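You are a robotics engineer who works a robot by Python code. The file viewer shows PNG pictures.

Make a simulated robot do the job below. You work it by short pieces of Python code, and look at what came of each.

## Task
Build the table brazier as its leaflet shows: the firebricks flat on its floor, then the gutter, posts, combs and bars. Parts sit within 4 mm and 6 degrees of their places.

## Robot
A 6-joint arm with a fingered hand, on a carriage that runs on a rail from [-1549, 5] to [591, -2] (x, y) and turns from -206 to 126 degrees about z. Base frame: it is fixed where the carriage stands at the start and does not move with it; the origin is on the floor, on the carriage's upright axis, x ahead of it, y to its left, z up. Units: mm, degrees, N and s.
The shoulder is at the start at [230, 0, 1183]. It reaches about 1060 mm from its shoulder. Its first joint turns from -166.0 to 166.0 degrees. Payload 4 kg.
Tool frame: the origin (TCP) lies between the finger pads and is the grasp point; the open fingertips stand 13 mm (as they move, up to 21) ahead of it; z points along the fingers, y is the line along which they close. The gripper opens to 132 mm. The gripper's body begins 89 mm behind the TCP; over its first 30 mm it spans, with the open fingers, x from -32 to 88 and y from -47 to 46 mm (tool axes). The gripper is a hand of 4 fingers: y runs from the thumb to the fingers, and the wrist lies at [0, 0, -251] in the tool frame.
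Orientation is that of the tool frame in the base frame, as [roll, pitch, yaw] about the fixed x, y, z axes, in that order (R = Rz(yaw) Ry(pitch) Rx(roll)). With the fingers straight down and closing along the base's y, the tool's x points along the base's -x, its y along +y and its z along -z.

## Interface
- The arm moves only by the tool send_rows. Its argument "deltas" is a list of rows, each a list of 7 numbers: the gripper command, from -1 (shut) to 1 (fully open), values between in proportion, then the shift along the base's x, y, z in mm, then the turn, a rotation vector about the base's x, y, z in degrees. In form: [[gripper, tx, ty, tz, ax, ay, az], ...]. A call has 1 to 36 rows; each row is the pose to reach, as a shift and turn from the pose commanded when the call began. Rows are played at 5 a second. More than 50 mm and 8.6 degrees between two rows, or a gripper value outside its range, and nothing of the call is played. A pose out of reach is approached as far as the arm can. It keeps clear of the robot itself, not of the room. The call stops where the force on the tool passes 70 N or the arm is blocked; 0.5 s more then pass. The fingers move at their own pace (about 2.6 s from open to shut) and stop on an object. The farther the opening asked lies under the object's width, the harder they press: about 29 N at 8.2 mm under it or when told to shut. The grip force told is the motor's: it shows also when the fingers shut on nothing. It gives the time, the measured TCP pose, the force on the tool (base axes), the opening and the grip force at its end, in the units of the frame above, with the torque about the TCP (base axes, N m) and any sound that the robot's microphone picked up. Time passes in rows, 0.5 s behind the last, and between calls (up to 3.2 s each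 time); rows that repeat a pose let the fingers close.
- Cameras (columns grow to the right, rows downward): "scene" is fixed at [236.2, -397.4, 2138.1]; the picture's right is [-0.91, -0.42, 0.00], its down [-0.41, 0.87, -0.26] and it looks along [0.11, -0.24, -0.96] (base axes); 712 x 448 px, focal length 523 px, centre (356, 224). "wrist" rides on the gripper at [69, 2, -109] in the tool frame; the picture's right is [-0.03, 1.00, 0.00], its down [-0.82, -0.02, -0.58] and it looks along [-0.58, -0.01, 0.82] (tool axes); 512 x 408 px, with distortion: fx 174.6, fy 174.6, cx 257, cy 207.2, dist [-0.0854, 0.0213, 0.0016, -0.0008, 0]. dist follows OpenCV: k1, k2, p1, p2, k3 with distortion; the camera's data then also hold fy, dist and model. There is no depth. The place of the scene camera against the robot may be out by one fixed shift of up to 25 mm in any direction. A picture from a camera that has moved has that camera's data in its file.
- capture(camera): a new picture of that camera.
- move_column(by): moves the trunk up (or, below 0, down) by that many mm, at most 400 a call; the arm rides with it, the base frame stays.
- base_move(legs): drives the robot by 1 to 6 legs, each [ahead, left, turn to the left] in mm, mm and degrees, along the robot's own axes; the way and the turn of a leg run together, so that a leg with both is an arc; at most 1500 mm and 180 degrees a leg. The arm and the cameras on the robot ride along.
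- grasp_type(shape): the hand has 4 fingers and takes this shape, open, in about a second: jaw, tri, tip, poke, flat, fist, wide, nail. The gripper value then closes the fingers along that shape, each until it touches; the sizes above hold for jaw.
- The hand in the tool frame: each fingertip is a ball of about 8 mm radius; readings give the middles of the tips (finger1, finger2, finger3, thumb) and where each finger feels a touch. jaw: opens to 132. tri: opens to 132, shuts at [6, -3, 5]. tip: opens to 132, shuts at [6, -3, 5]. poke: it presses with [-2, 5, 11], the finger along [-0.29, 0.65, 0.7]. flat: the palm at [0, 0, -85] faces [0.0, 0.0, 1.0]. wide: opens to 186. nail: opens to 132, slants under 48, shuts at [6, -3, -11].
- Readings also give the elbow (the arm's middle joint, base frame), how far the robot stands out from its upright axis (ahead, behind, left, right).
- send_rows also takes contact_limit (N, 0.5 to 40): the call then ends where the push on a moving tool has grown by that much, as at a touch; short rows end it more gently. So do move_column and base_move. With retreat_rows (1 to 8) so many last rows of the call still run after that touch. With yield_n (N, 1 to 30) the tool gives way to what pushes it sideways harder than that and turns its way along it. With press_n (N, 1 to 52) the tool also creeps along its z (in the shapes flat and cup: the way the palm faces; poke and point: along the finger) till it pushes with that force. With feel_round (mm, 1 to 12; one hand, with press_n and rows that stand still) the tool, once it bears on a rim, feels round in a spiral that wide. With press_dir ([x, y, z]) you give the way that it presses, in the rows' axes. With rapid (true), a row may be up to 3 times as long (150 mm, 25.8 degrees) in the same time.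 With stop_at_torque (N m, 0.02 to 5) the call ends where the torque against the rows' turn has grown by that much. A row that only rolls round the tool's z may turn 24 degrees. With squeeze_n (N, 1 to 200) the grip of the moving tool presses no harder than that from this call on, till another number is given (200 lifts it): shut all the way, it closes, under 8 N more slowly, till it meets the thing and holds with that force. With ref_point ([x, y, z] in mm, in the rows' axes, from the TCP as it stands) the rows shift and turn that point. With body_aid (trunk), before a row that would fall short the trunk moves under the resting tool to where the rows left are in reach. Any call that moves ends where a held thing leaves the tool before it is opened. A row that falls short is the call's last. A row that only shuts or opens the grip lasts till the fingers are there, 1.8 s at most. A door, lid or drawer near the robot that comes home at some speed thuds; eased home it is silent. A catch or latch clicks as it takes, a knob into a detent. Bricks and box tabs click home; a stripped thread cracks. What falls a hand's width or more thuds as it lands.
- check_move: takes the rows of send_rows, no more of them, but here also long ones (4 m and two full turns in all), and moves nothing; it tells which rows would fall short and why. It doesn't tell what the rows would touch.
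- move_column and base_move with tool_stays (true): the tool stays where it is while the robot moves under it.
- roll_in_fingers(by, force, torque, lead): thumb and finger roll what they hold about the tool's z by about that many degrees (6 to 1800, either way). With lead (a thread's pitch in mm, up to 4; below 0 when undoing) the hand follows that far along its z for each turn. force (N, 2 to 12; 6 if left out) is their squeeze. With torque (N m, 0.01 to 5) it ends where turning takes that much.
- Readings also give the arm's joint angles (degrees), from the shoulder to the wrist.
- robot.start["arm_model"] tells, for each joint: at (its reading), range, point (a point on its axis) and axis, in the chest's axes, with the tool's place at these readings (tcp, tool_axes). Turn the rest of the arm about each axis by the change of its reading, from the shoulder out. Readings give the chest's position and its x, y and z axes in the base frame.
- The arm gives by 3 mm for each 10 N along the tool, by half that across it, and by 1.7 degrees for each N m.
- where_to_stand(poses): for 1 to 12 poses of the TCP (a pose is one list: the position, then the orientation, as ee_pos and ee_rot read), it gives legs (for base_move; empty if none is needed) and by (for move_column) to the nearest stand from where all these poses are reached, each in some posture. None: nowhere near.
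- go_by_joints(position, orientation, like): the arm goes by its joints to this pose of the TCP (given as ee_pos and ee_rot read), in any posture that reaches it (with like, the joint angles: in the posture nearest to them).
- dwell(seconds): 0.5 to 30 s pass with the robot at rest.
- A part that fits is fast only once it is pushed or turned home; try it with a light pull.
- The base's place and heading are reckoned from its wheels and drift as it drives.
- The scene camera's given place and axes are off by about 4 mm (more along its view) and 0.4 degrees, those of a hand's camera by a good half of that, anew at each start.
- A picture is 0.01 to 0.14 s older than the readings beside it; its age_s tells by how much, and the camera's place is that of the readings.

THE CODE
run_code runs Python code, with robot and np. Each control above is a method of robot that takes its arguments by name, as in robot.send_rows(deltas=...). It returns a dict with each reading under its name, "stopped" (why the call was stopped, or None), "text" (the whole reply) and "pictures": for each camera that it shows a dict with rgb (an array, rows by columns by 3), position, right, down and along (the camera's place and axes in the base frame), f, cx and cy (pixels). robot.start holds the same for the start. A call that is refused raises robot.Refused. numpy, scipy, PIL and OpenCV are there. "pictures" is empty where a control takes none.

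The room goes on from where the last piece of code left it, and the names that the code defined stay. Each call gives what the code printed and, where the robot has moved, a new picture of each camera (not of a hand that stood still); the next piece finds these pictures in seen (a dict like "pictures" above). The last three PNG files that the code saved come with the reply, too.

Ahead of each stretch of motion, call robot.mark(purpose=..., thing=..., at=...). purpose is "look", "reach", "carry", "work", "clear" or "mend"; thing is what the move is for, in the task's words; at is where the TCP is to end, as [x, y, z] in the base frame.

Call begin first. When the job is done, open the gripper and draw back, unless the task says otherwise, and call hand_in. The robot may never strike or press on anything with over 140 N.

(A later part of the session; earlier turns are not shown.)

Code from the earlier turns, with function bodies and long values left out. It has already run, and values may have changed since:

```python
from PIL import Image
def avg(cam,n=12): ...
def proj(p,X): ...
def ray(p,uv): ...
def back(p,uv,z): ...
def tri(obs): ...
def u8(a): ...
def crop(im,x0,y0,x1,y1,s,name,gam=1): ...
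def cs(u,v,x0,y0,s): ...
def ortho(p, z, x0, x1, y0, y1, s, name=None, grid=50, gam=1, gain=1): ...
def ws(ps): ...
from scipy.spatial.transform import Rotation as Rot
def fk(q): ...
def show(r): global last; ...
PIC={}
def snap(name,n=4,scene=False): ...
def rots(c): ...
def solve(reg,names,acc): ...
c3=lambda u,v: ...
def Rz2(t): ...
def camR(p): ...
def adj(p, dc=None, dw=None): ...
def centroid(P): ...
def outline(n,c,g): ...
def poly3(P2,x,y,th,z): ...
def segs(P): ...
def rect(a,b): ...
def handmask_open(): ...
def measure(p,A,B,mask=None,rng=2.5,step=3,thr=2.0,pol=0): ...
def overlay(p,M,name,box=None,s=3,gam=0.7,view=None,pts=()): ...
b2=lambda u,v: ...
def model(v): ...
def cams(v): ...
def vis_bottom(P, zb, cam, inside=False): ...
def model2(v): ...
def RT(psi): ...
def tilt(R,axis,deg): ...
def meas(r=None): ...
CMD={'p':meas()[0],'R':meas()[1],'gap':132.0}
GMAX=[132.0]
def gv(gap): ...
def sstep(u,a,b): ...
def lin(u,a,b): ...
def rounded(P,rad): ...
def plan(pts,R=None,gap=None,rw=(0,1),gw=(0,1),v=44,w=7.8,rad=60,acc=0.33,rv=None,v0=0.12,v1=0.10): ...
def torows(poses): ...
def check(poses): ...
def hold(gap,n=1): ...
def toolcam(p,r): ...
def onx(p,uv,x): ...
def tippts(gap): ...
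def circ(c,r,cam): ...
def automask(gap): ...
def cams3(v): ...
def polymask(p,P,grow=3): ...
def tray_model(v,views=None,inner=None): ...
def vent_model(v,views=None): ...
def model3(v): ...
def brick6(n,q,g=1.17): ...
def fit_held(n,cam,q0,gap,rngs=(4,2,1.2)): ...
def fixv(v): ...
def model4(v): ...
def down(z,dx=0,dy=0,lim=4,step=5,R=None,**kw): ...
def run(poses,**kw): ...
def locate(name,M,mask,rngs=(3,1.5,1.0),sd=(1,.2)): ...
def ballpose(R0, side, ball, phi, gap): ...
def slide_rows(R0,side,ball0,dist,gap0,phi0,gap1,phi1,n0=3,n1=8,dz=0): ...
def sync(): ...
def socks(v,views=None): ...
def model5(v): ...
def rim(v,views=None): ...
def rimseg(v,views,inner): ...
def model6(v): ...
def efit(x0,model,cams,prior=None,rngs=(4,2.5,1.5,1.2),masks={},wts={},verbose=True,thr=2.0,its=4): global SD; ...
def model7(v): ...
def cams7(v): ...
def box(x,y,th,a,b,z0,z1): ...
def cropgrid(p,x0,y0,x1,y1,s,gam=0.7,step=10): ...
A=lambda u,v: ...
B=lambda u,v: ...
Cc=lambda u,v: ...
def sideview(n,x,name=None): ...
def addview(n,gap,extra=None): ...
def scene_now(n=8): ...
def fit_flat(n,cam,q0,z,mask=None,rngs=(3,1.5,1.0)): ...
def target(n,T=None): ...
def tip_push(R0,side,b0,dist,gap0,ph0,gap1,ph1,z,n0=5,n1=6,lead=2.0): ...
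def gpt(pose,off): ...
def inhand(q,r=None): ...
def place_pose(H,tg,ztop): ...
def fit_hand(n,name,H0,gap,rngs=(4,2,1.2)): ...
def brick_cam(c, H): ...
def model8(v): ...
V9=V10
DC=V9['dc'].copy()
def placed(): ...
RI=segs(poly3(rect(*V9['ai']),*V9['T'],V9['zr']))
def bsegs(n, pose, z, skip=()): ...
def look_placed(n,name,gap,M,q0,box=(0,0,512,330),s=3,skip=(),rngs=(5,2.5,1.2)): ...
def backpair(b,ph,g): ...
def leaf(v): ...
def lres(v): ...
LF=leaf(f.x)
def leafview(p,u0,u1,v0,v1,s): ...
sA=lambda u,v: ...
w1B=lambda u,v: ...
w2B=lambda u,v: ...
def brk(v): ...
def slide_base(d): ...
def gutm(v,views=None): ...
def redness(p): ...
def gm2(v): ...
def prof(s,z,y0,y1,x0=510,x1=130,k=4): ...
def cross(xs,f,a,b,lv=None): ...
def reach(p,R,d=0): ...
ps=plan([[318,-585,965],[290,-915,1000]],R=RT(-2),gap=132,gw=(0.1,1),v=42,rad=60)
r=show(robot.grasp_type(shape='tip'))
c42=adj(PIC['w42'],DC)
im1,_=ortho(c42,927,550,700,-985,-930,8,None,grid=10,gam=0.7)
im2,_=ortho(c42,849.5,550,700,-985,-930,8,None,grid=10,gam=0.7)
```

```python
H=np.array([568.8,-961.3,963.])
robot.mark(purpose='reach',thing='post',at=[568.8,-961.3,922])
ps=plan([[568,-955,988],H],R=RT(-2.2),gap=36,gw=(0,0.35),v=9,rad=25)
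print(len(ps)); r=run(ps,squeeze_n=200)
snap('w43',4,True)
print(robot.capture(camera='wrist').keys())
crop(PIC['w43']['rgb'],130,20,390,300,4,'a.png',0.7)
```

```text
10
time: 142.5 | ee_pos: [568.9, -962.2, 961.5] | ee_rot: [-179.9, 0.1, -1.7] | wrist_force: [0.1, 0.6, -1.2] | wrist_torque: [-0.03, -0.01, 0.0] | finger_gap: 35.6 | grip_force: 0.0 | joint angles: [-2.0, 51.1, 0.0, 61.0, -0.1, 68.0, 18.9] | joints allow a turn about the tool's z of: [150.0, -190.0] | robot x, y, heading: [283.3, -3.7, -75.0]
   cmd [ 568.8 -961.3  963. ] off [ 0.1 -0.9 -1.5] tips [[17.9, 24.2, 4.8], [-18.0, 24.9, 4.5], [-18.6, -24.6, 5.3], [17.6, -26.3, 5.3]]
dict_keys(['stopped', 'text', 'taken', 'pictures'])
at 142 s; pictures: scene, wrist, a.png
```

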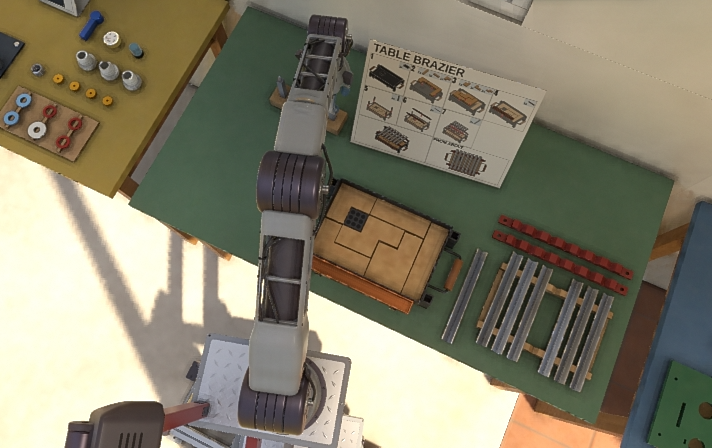

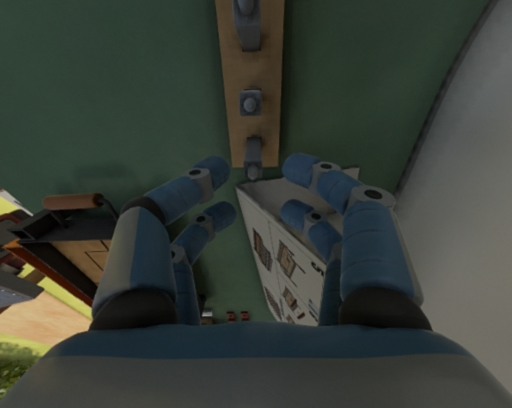

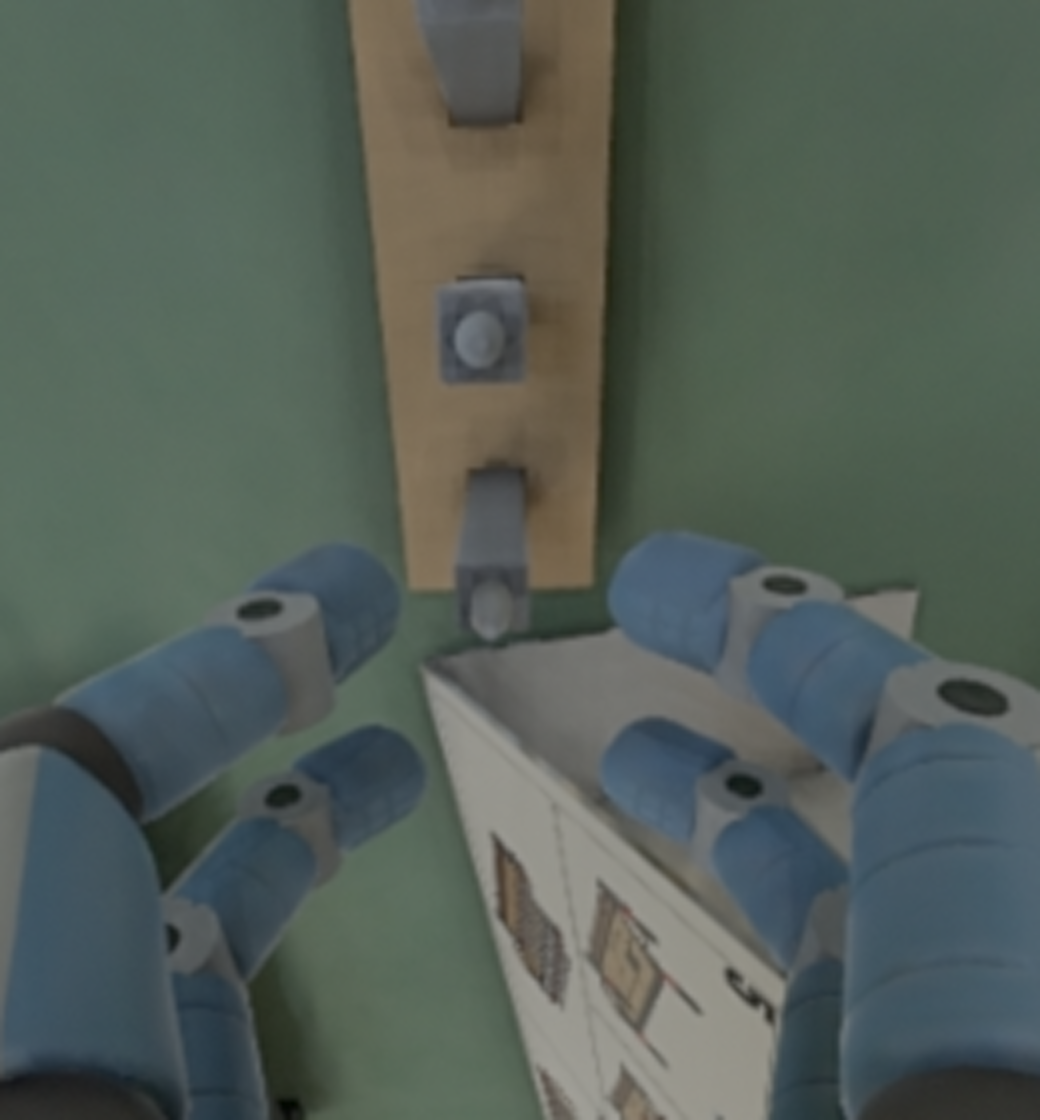

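```python
c43=adj(PIC['w43'],DC)
o,a,b=LF
def postm(x,y,th,z,h=7.8): return segs(poly3(rect(h,h),x,y,th,z))
def pm(v): return postm(*v['p1'],v['th'],v['z'],v['h'])+postm(*v['p2'],v['th'],v['z'],v['h'])
VP=efit(dict(p1=[575.3,-958.3],p2=[625.6,-960.6],th=-2.2,z=927.,h=7.8,d=np.zeros(6)),pm,lambda v:{'a':adj(c42,None,v['d']),'b':c43},dict(d=(0,[.8]*3+[.15]*3),th=(-2.2,1)),rngs=(1.5,1.0))
A=overlay(c43,pm(VP)+[(o,o+b)],None,box=(200,60,340,280),s=5,gam=0.6)
B=overlay(adj(c42,None,VP['d']),pm(VP)+[(o,o+b)],None,box=(240,60,380,280),s=5,gam=0.6)
Image.fromarray(np.hstack([A,B])).save('a.png')
print(brick_cam(c43,(np.zeros(3),Rot.identity()))[0])
```

```text
{'a': (41, 0.24), 'b': (50, 0.31)}
  p1 [575.56, -958.76] +- [1.2, 0.2]
  p2 [626.22, -960.71] +- [0.3, 0.2]
  th -2.27 +- 0.7
  z 925.9 +- 2.9
  h 7.79 +- 0.2
  d [0.28, 0.31, -0.36, 0.05, -0.04, -0.0] +- [0.5, 0.7, 0.7, 0.1, 0.1, 0.1]
[ 569.77 -962.12  961.68 -179.94    0.02   -1.95]
at 142 s; pictures: a.png
```

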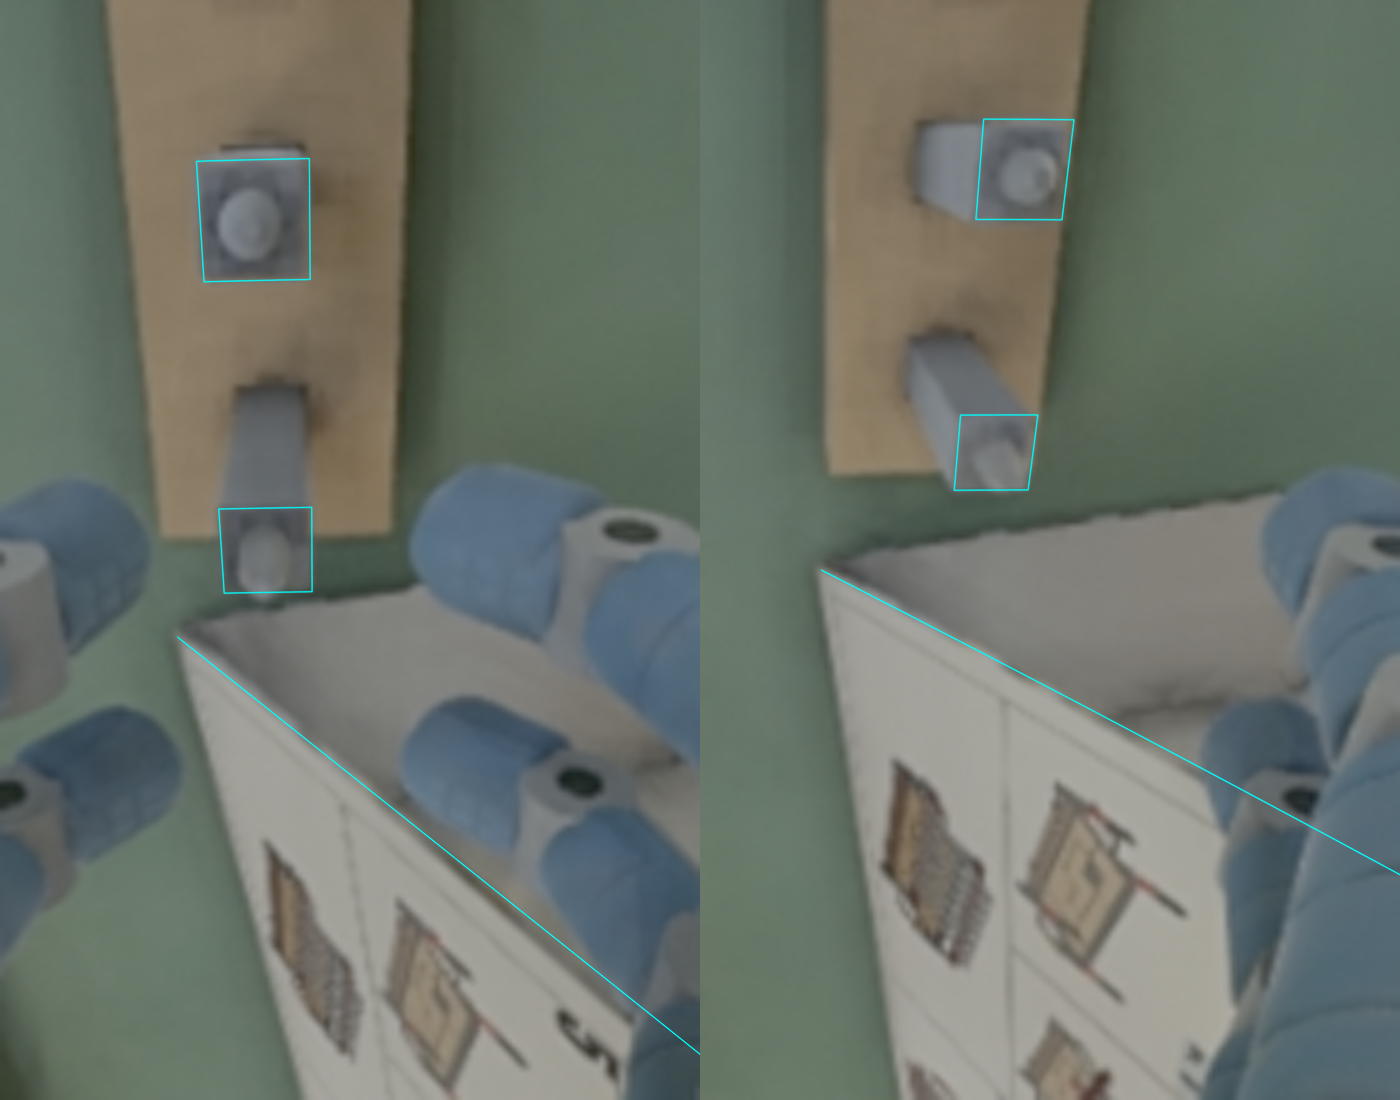

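```python
G=np.array([557.4,-957.8,922.5])
robot.mark(purpose='reach',thing='post',at=G.tolist())
r=run(plan([[558,-958,950],G],R=RT(-2.4),v=22,rad=15))
snap('w44',3)
r=run(hold(6,2),squeeze_n=16)
snap('w45',4,True)
A=crop(np.hstack([PIC['w44']['rgb'][60:260,180:340],PIC['w45']['rgb'][60:260,180:340]]),0,0,320,200,5,'a.png',0.65)
```

```text
time: 143.9 | ee_pos: [558.4, -957.5, 921.8] | ee_rot: [-179.8, 0.1, -2.3] | wrist_force: [0.3, 0.0, 0.4] | wrist_torque: [0.03, -0.01, 0.0] | finger_gap: 36.0 | grip_force: 0.0 | joint angles: [-1.3, 52.1, 0.0, 65.5, -0.1, 62.6, 18.7] | joints allow a turn about the tool's z of: [150.0, -190.0] | robot x, y, heading: [283.3, -3.7, -75.0]
   cmd [ 557.4 -957.8  922.5] off [ 1.   0.3 -0.7] tips [[17.8, 25.5, 4.7], [-17.9, 25.3, 5.2], [-18.0, -26.7, 5.2], [17.6, -26.3, 5.3]]
time: 146.2 | ee_pos: [558.0, -958.0, 922.1] | ee_rot: [-179.8, 0.1, -2.3] | wrist_force: [-0.1, -0.5, -0.4] | mean force: [-0.15, 0.15, 0.0] | wrist_torque: [0.01, -0.01, 0.0] | finger_gap: 11.0 | grip_force: 16.4 | touch: [[17.6, 8.1, 5.1], -, -, [18.8, -7.9, 4.3]] | joint angles: [-1.2, 52.1, 0.0, 65.4, -0.1, 62.7, 18.6] | joints allow a turn about the tool's z of: [150.0, -190.0] | robot x, y, heading: [283.3, -3.7, -75.0]
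   cmd [ 557.4 -957.8  922.5] off [ 0.6 -0.2 -0.4] tips [[17.7, 13.0, 5.4], [-18.3, 3.9, 1.1], [-18.9, -6.5, 2.4], [19.1, -13.6, 5.1]]
at 146 s; pictures: scene, wrist, a.png
```

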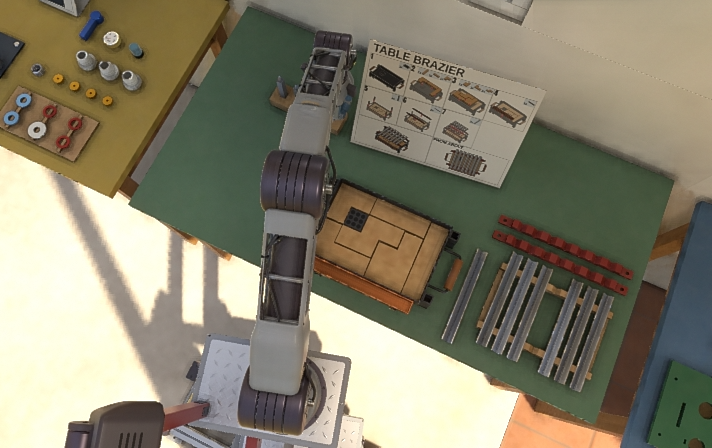

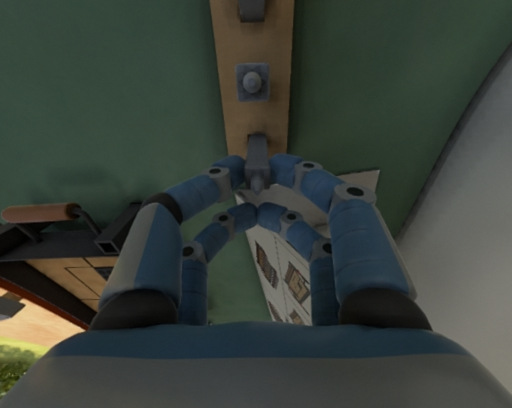

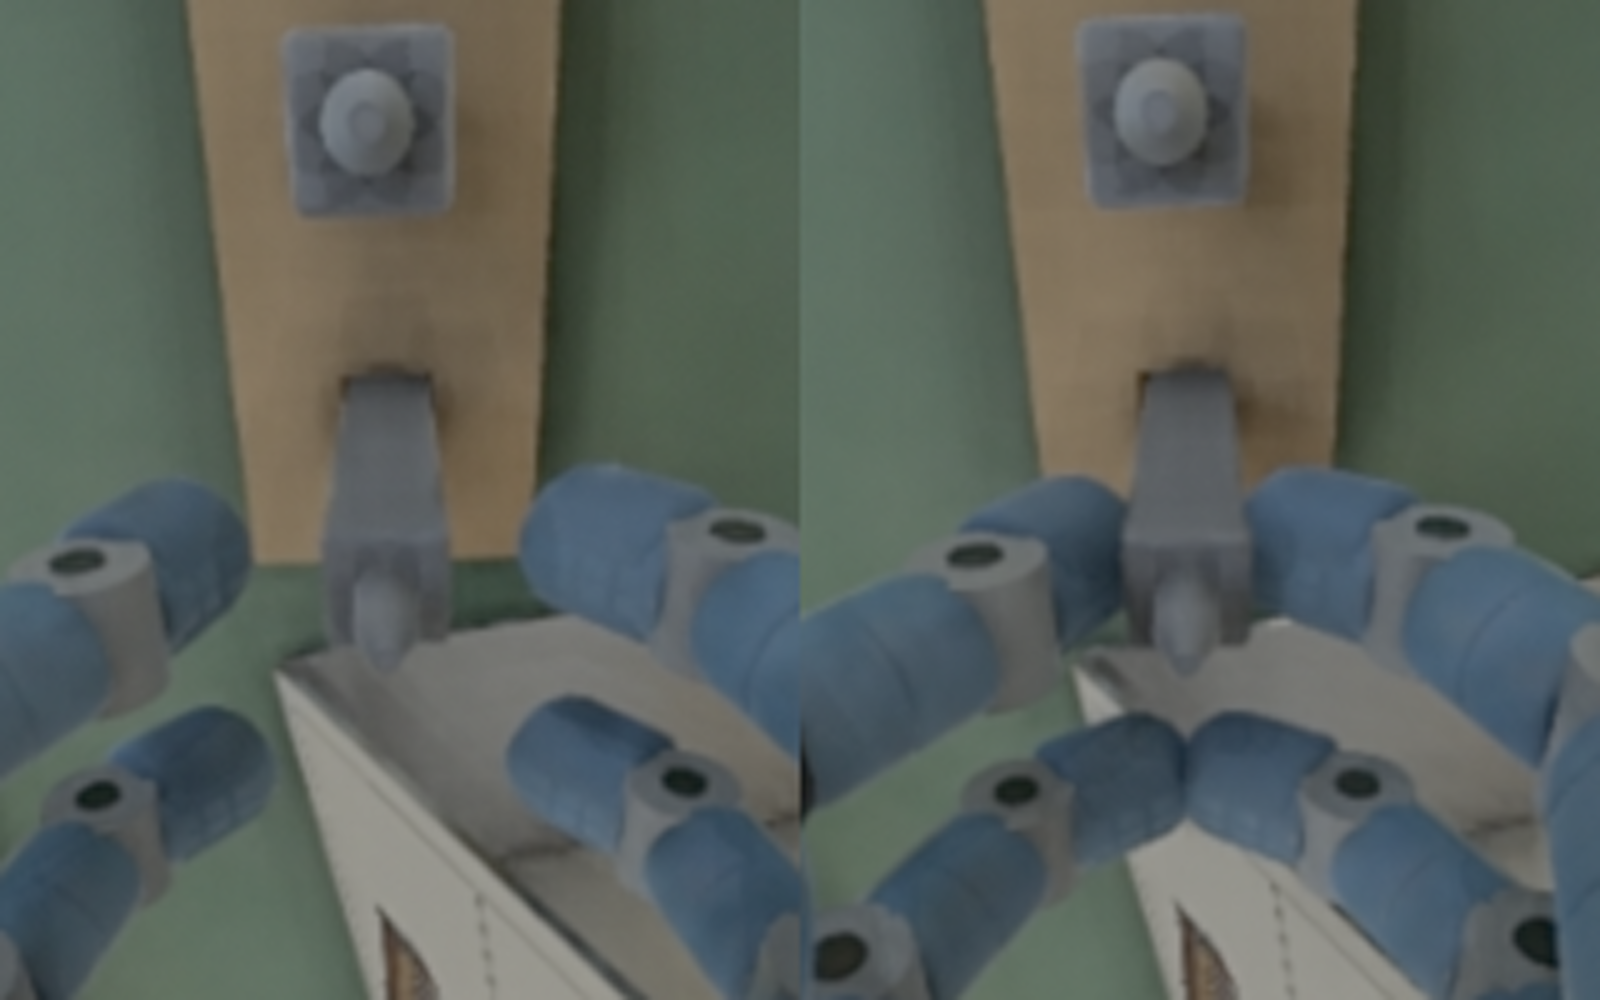

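```python
SK={k:poly3(np.array([[sx*166.34,sy*85.11]]),*V9['T'],897.3)[0] for k,(sx,sy) in dict(RF=(-1,1),RB=(-1,-1),LF=(1,1),LB=(1,-1)).items()}
print(SK)
DO=np.array([1.2,-2.2,0])
H=np.r_[(SK['RF']+DO)[:2]-[18,0],1008]
robot.mark(purpose='carry',thing='post',at=[H[0],H[1],965])
p0=CMD['p']
ps=plan([p0+[0,0,92],p0+[-25,75,105],np.r_[H[:2]+[40,-33],1025],H],R=RT(-0.15),v=42,rad=50,rw=(0.2,0.9),acc=0.2)
for q in ps[:7]: print(np.round(q[0],1))
check(ps); r=run(ps)
snap('w46',4,True)
```

```text
{'RF': array([ 152.03, -605.33,  897.3 ]), 'RB': array([ 151.57, -775.55,  897.3 ]), 'LF': array([ 484.71, -606.23,  897.3 ]), 'LB': array([ 484.25, -776.45,  897.3 ])}
[ 557.4 -957.8  931.2]
[ 557.4 -957.8  947.5]
[ 557.3 -957.6  971.6]
[ 554.7 -949.6 1001.8]
[ 544.5 -919.2 1021.2]
[ 524.9 -884.8 1025.8]
[ 495.4 -857.8 1027.2]
21 rows: every row is in reach
fingertips at the last pose, as now bent (base frame): [[153.0, -620.0, 1003.0], [117.0, -611.0, 1007.0], [117.0, -601.0, 1006.0], [154.0, -594.0, 1003.0]]
time: 150.8 | ee_pos: [134.8, -607.7, 1007.9] | ee_rot: [-179.7, 0.2, -0.1] | wrist_force: [0.8, 0.2, -1.6] | wrist_torque: [-0.02, 0.03, -0.03] | finger_gap: 10.9 | grip_force: 15.9 | touch: [[18.2, 8.3, 5.1], -, -, [18.7, -7.6, 5.0]] | joint angles: [48.8, 8.8, 0.0, 126.0, -0.4, 45.3, -33.4] | joints allow a turn about the tool's z of: [200.0, -140.0] | robot x, y, heading: [283.3, -3.7, -75.0]
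   cmd [ 135.23 -607.53 1008.  ] off [-0.43 -0.17 -0.1 ] tips [[17.7, 13.0, 5.4], [-18.3, 3.9, 1.1], [-18.9, -6.5, 2.4], [19.1, -13.6, 5.1]]
at 151 s; pictures: scene, wrist
```

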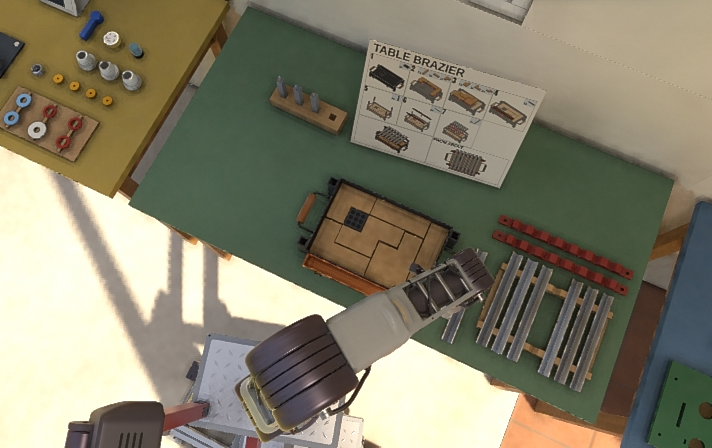

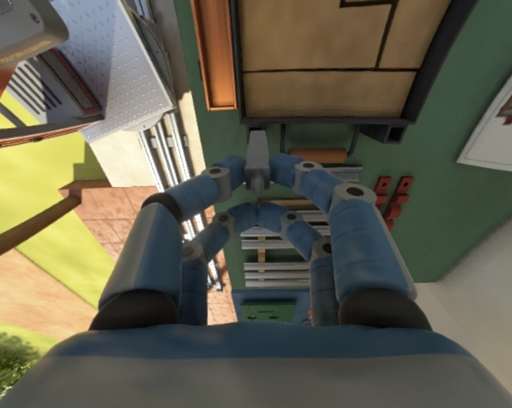

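```python
PIC['w46']=avg('wrist',12)[0]
mask=automask(11); mask[125:,240:275]=1
M=[s for s in placed()]+RI+socks(V9)
c=adj(PIC['w46'],DC,np.r_[-DO,0,0,0])
v=efit(dict(d=np.r_[-DO,0,0,0]),lambda v:M,lambda v:{'c':adj(PIC['w46'],DC,v['d'])},dict(d=(np.r_[-DO,0,0,0],[1.5]*3+[.2]*3)),rngs=(2,1.5,1),masks={'c':mask})
c46=adj(PIC['w46'],DC,v['d']); print(brick_cam(c46,(np.zeros(3),Rot.identity()))[0])
overlay(c46,M,'a.png',box=(190,0,440,200),s=5,gam=0.55)
A=overlay(c46,[],None,box=(235,110,280,195),s=14,gam=0.5)
B=overlay(c46,socks(V9),None,box=(235,110,280,195),s=14,gam=0.5)
Image.fromarray(np.hstack([A,B])).save('b.png')
```

```text
{'c': (252, 0.29)}
  d [0.09, 2.59, 2.75, -0.01, 0.23, -0.16] +- [0.6, 0.7, 0.4, 0.1, 0.1, 0.1]
[ 134.58 -603.78 1011.36 -179.84    0.39   -0.44]
at 151 s; pictures: a.png, b.png
```

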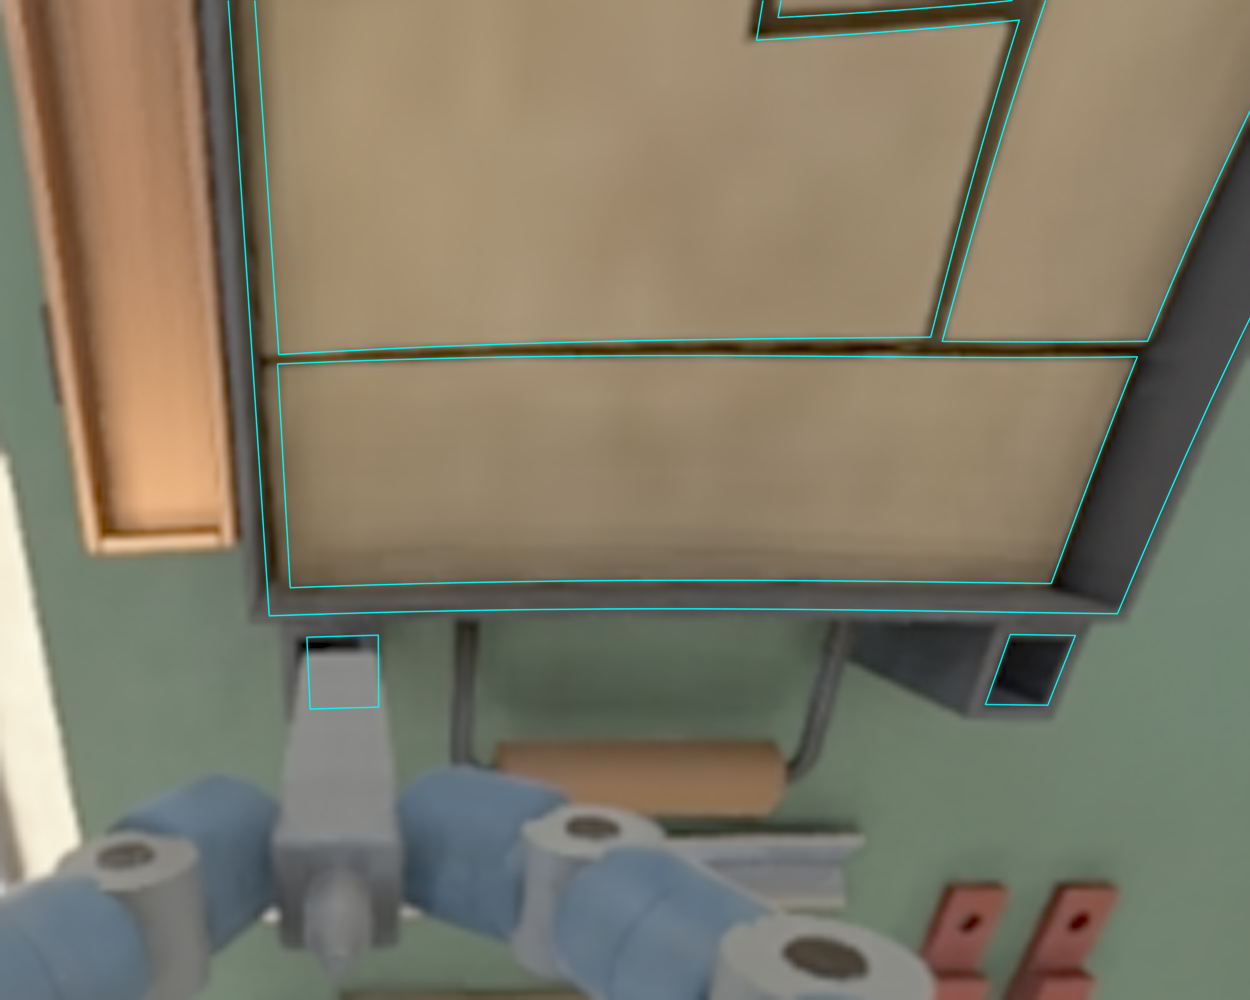

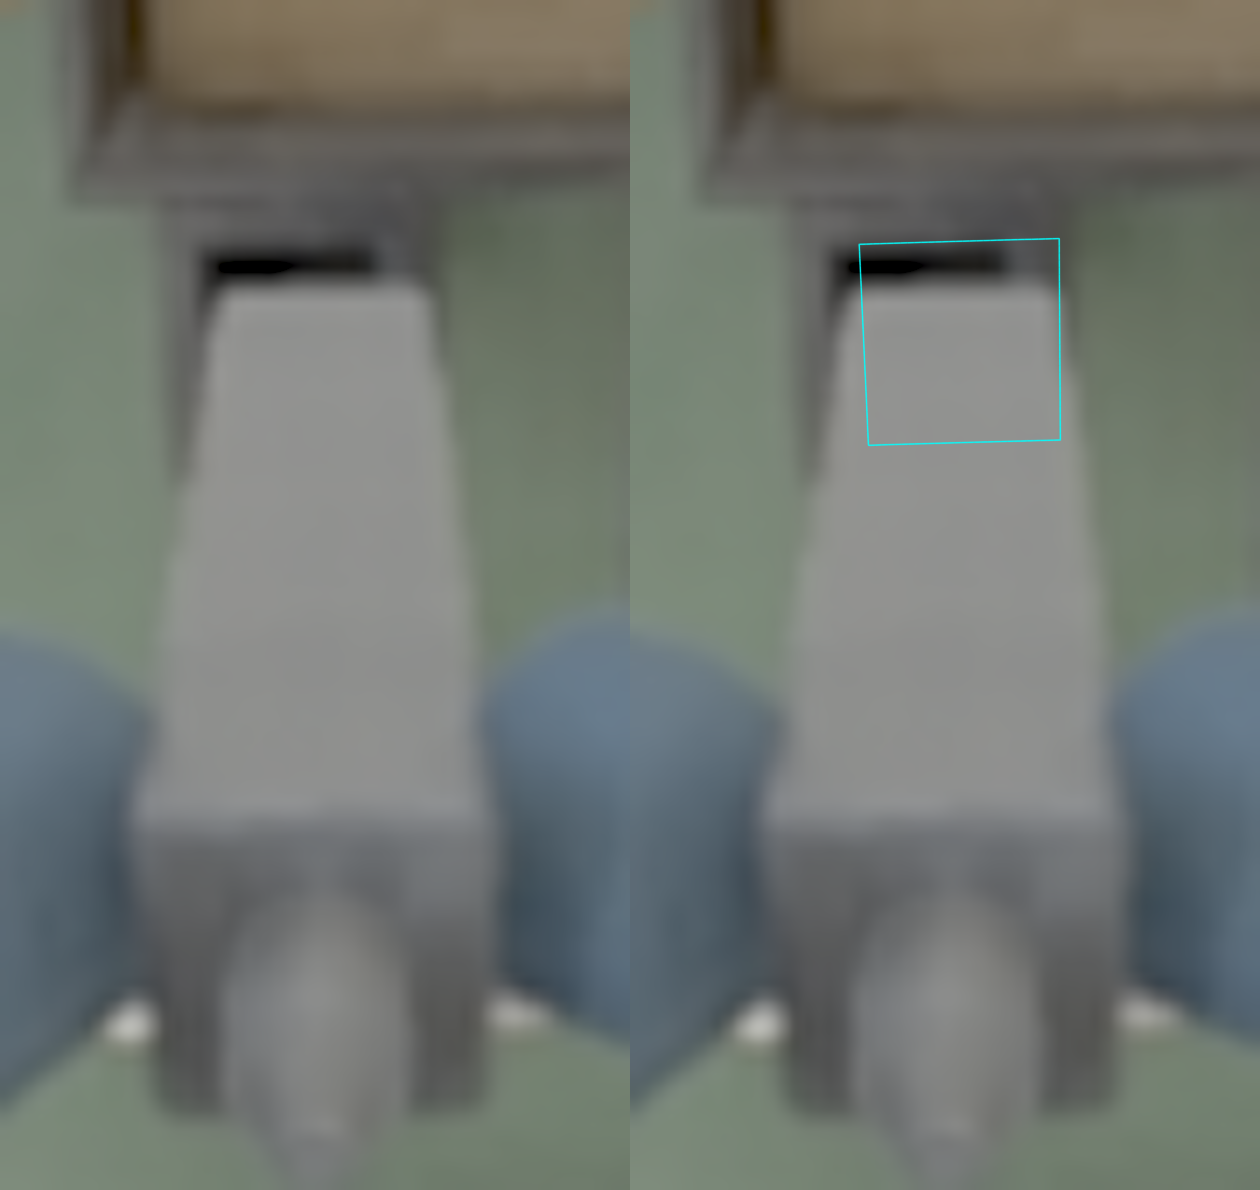

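```python
def px(u,v,x0=235,y0=110,s=14): return np.array([x0+u/s-0.5,y0+v/s-0.5])
c=adj(PIC['w46'],DC); P=brick_cam(c,(np.zeros(3),Rot.identity()))[1]; print('TCP',P,'cam',c['position'])
for n,uv in dict(sockL=(160,250),sockR=(437,245),holeL=(198,247),holeR=(400,243)).items(): print(n,np.round(back(c,px(*uv),897.3),1))
for z in (1012,1013,1014): print('top',z,np.round(back(c,px(135,820),z),1),np.round(back(c,px(498,817),z),1),np.round(back(c,px(160,1112),z),1),np.round(back(c,px(488,1108),z),1))
for z in (905,910,915,920,925): print('foot',z,np.round(back(c,px(220,287),z),1),np.round(back(c,px(431,284),z),1))
# far socket
for uv in [(1010,635),(1075,637),(1048,705),(987,704)]: print(np.round(back(c,px(*uv,190,0,5),897.3),1))
A=overlay(adj(PIC['w45'],DC),[],None,box=(235,110,280,195),s=14,gam=0.5)
B=overlay(c,[],None,box=(235,110,280,195),s=14,gam=0.5)
Image.fromarray(np.hstack([A,B])).save('b.png')
im,_=ortho(c,897.3,120,200,-800,-540,5,'a.png',grid=10,gam=0.5)
```

```text
TCP [ 134.9  -606.54 1008.35] cam [ 201.12 -608.89 1113.11]
sockL [ 161.5 -594.   897.3]
sockR [ 161.2 -617.   897.3]
holeL [ 161.6 -597.2  897.3]
holeR [ 161.4 -613.9  897.3]
top 1012 [ 158.8 -599.3 1012. ] [ 158.5 -615.3 1012. ] [ 144.  -599.4 1012. ] [ 143.8 -615.  1012. ]
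top 1013 [ 159.2 -599.4 1013. ] [ 158.9 -615.2 1013. ] [ 144.6 -599.5 1013. ] [ 144.4 -614.9 1013. ]
top 1014 [ 159.6 -599.5 1014. ] [ 159.3 -615.1 1014. ] [ 145.2 -599.6 1014. ] [ 145.  -614.9 1014. ]
foot 905 [ 159.9 -599.2  905. ] [ 159.6 -616.2  905. ]
foot 910 [ 160.9 -599.4  910. ] [ 160.6 -616.   910. ]
foot 915 [ 161.8 -599.6  915. ] [ 161.6 -615.8  915. ]
foot 920 [ 162.8 -599.9  920. ] [ 162.6 -615.7  920. ]
foot 925 [ 163.8 -600.1  925. ] [ 163.6 -615.5  925. ]
[ 161.6 -767.7  897.3]
[ 161.4 -784.3  897.3]
[ 145.2 -784.3  897.3]
[ 145.3 -768.1  897.3]
at 151 s; pictures: b.png, a.png
```

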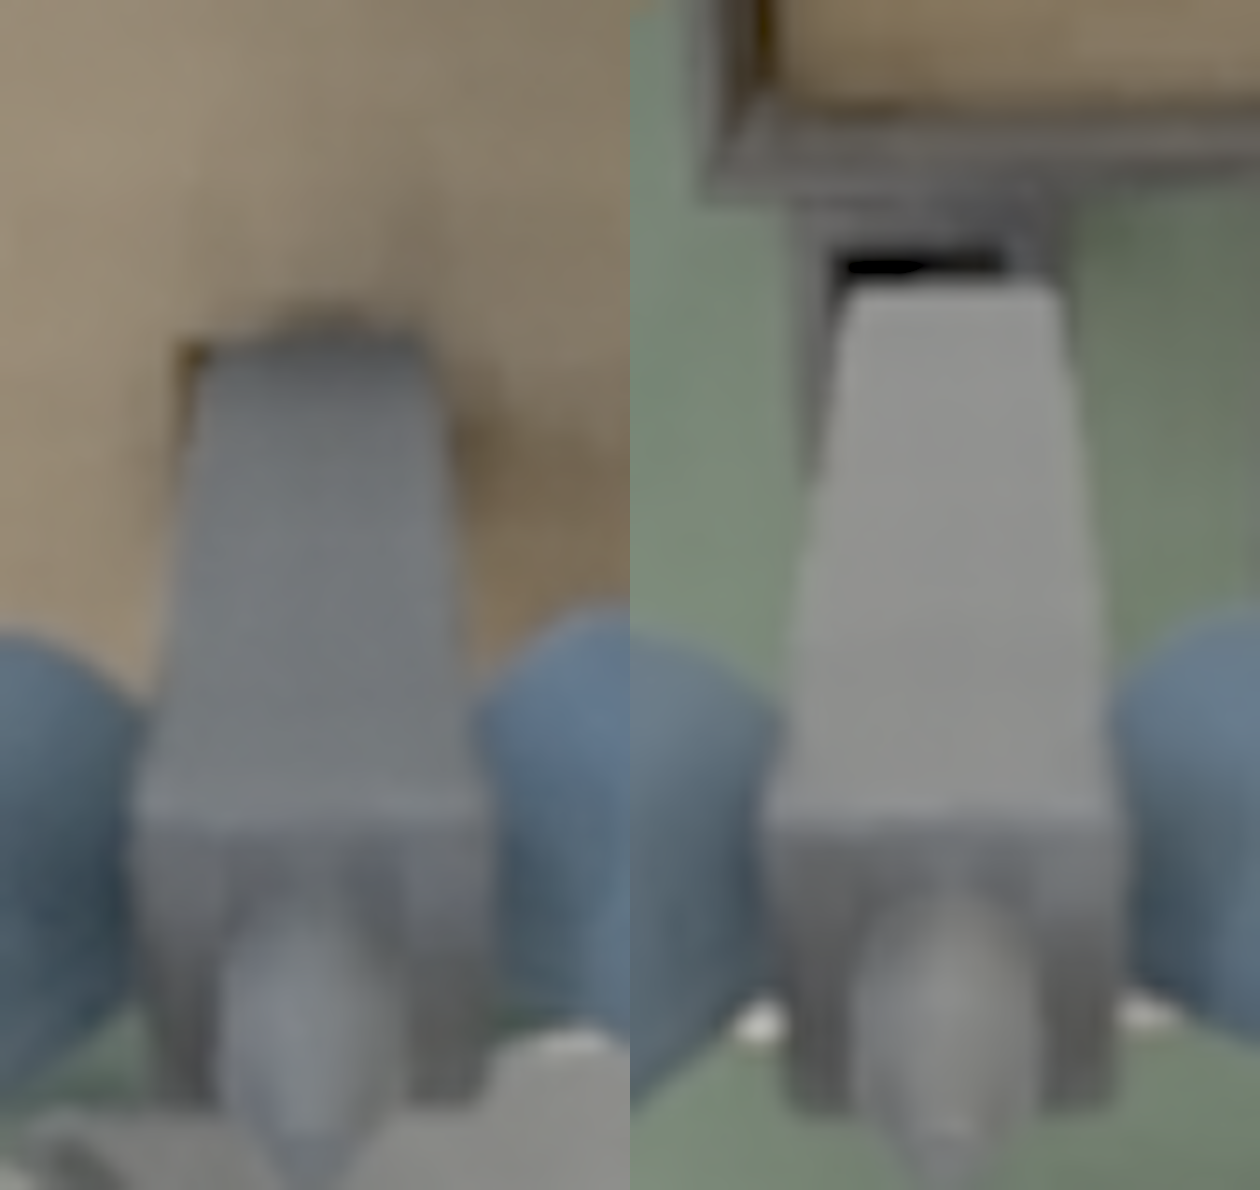

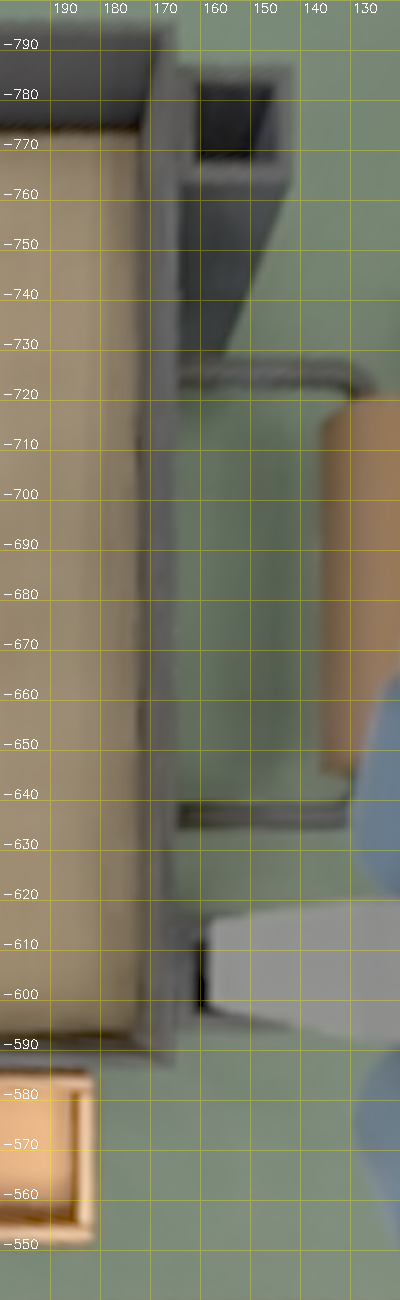

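```python
c45=adj(PIC['w45'],DC); b45=brick_cam(c45,(np.zeros(3),Rot.identity())); R45=Rot.from_euler('xyz',b45[0][3:],degrees=True)
b46=brick_cam(c,(np.zeros(3),Rot.identity())); R46=Rot.from_euler('xyz',b46[0][3:],degrees=True)
print(b45[0],b46[0])
for n,uv,z in [('entry',(318,348),849.5),('top',(315,815),927),('topfar',(322,1103),927)]:
    X=back(c45,px(*uv),z); t=R45.inv().apply(X-b45[1]); print(n,np.round(X,1),'tool',np.round(t,1),'now',np.round(b46[1]+R46.apply(t),1))
c44=adj(PIC['w44'],DC)
# the post next to it, seen from straight above, for its size
im,_=ortho(c44,927,612,640,-975,-947,25,'a.png',grid=2,gam=0.6)
s=PIC['w46_s']; crop(s['rgb'],260,65,360,140,10,'b.png',0.8)
```

```text
[ 557.39 -958.16  921.92 -179.87    0.14   -2.39] [ 134.9  -606.54 1008.35 -179.83    0.16   -0.27]
entry [ 584.2 -959.9  849.5] tool [27.   0.8 72.4] now [ 161.7 -607.2  935.9]
top [ 581.8 -959.8  927. ] tool [24.5  0.6 -5.1] now [ 159.4 -607.3 1013.4]
topfar [ 567.6 -959.1  927. ] tool [10.2  0.6 -5.1] now [ 145.1 -607.2 1013.4]
at 151 s; pictures: a.png, b.png
```

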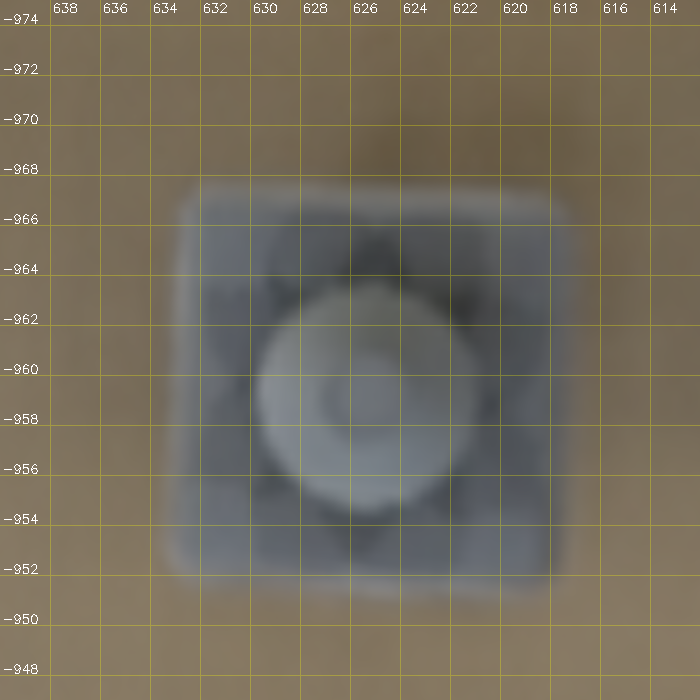

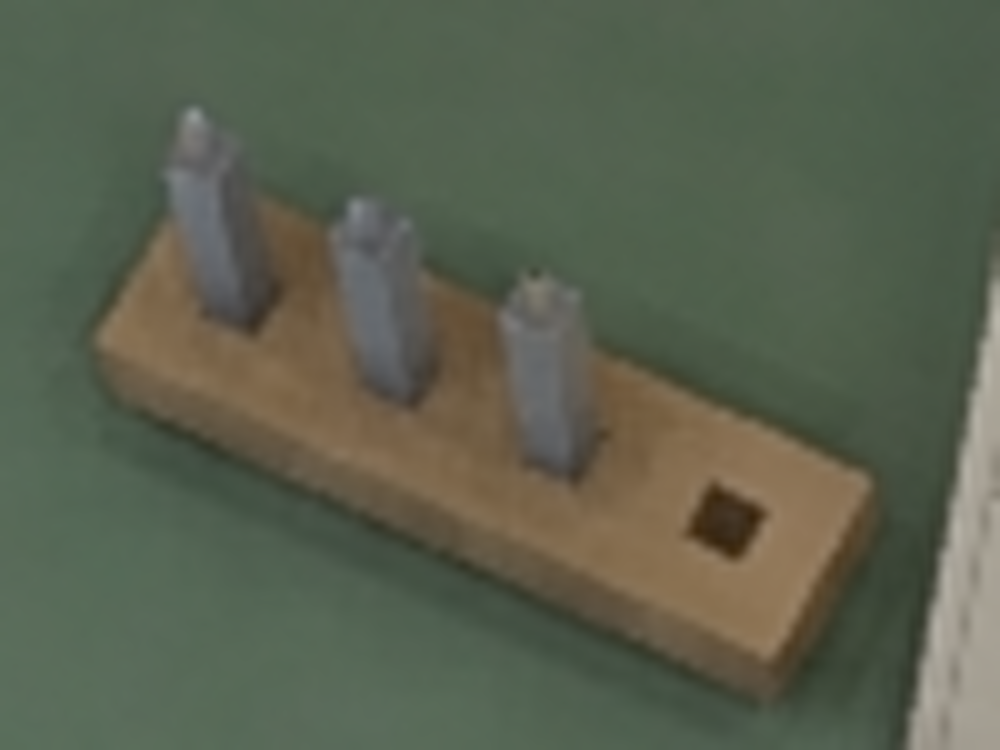

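```python
robot.mark(purpose='carry',thing='post',at=[134.6,-605.4,955])
r=down(922,dx=-0.6,dy=2.0,lim=5,step=4)
snap('w47',4,True)
A=overlay(adj(PIC['w47'],DC),[],'a.png',box=(215,110,300,200),s=10,gam=0.5)
```

```text
time: 154.9 | ee_pos: [134.0, -604.8, 945.8] | ee_rot: [-179.7, 0.2, -0.1] | wrist_force: [0.7, -0.8, 0.6] | wrist_torque: [-0.02, -0.02, -0.02] | finger_gap: 11.0 | grip_force: 16.6 | touch: [[17.5, 7.4, 4.8], -, -, [19.4, -8.0, 5.4]] | joint angles: [49.0, 15.1, 0.0, 129.6, -0.5, 35.4, -33.5] | joints allow a turn about the tool's z of: [200.0, -140.0] | robot x, y, heading: [283.3, -3.7, -75.0] | stopped in row 18: the force on the tool changed by as much as was asked; the commanded pose now lies on the row's line, as far along as the tool got
   cmd [ 134.63 -605.53  946.1 ] gap 6.0
at 155 s; pictures: scene, wrist, a.png
```

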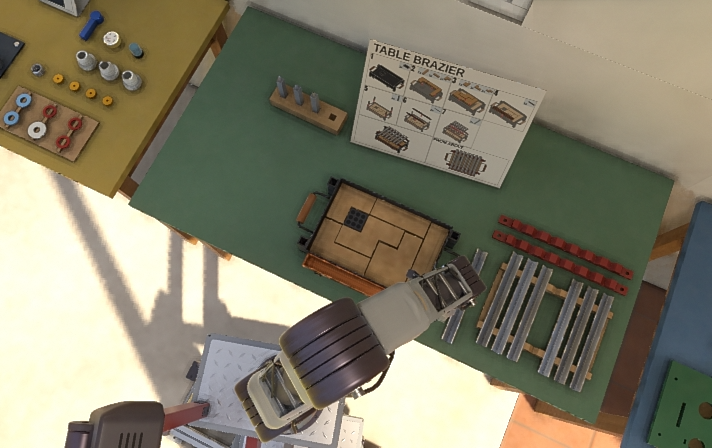

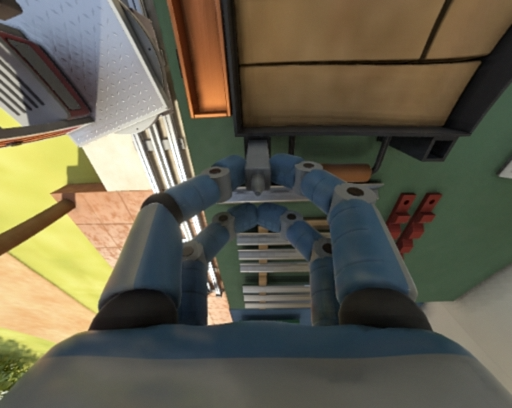

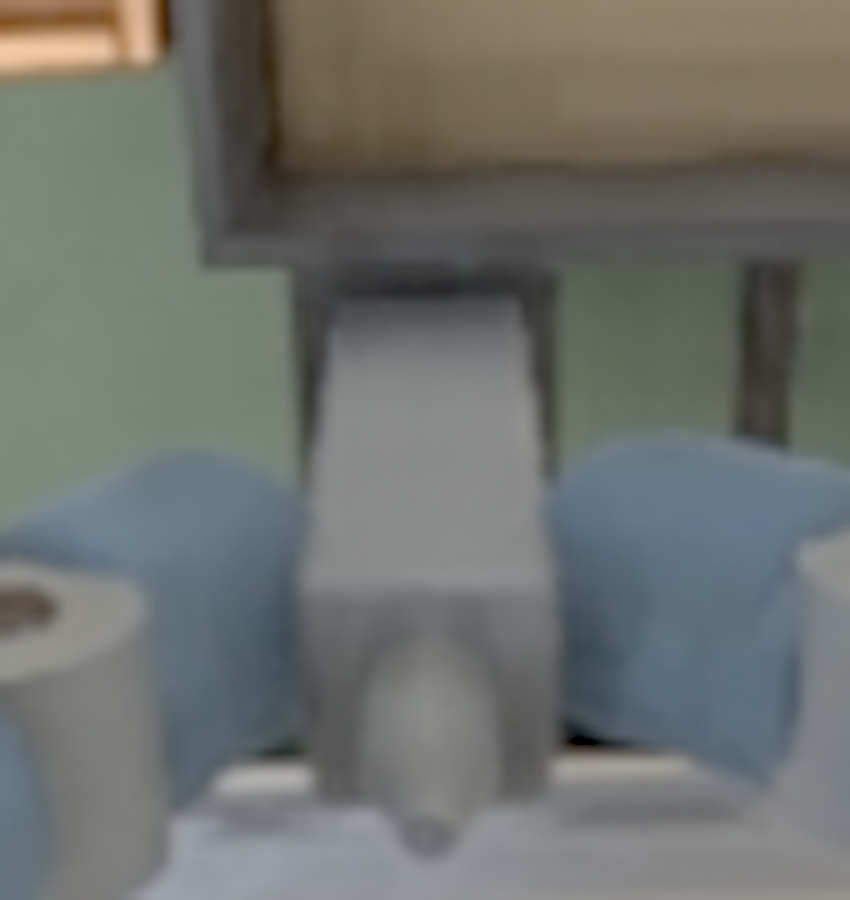

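```python
robot.mark(purpose='work',thing='post',at=[134.6,-605.5,944])
p=CMD['p'].copy()
r=run([(p+[0,0,-2],CMD['R'],6),(p+[0,0,-4],CMD['R'],6),(p+[0,0,-4],CMD['R'],6)])
snap('w48',3)
A=overlay(adj(PIC['w47'],DC),[],None,box=(225,120,290,200),s=10,gam=0.5);B=overlay(adj(PIC['w48'],DC),[],None,box=(225,120,290,200),s=10,gam=0.5)
Image.fromarray(np.hstack([A,B])).save('a.png')
```

```text
time: 155.5 | ee_pos: [135.3, -605.7, 946.5] | ee_rot: [-179.7, 0.1, -0.1] | wrist_force: [1.4, -0.1, 7.7] | wrist_torque: [-0.01, -0.16, 0.02] | finger_gap: 11.2 | grip_force: 15.5 | touch: [[18.6, 9.2, 5.2], -, -, [18.9, -6.6, 3.6]] | joint angles: [49.2, 15.2, 0.0, 129.6, -0.3, 35.3, -33.8] | joints allow a turn about the tool's z of: [200.0, -140.0] | robot x, y, heading: [283.3, -3.7, -75.0]
   cmd [ 134.63 -605.53  942.1 ] off [ 0.67 -0.17  4.4 ] tips [[17.7, 13.0, 5.4], [-18.3, 3.9, 1.1], [-18.9, -6.5, 2.4], [18.6, -11.9, 3.9]]
at 156 s; pictures: scene, wrist, a.png
```

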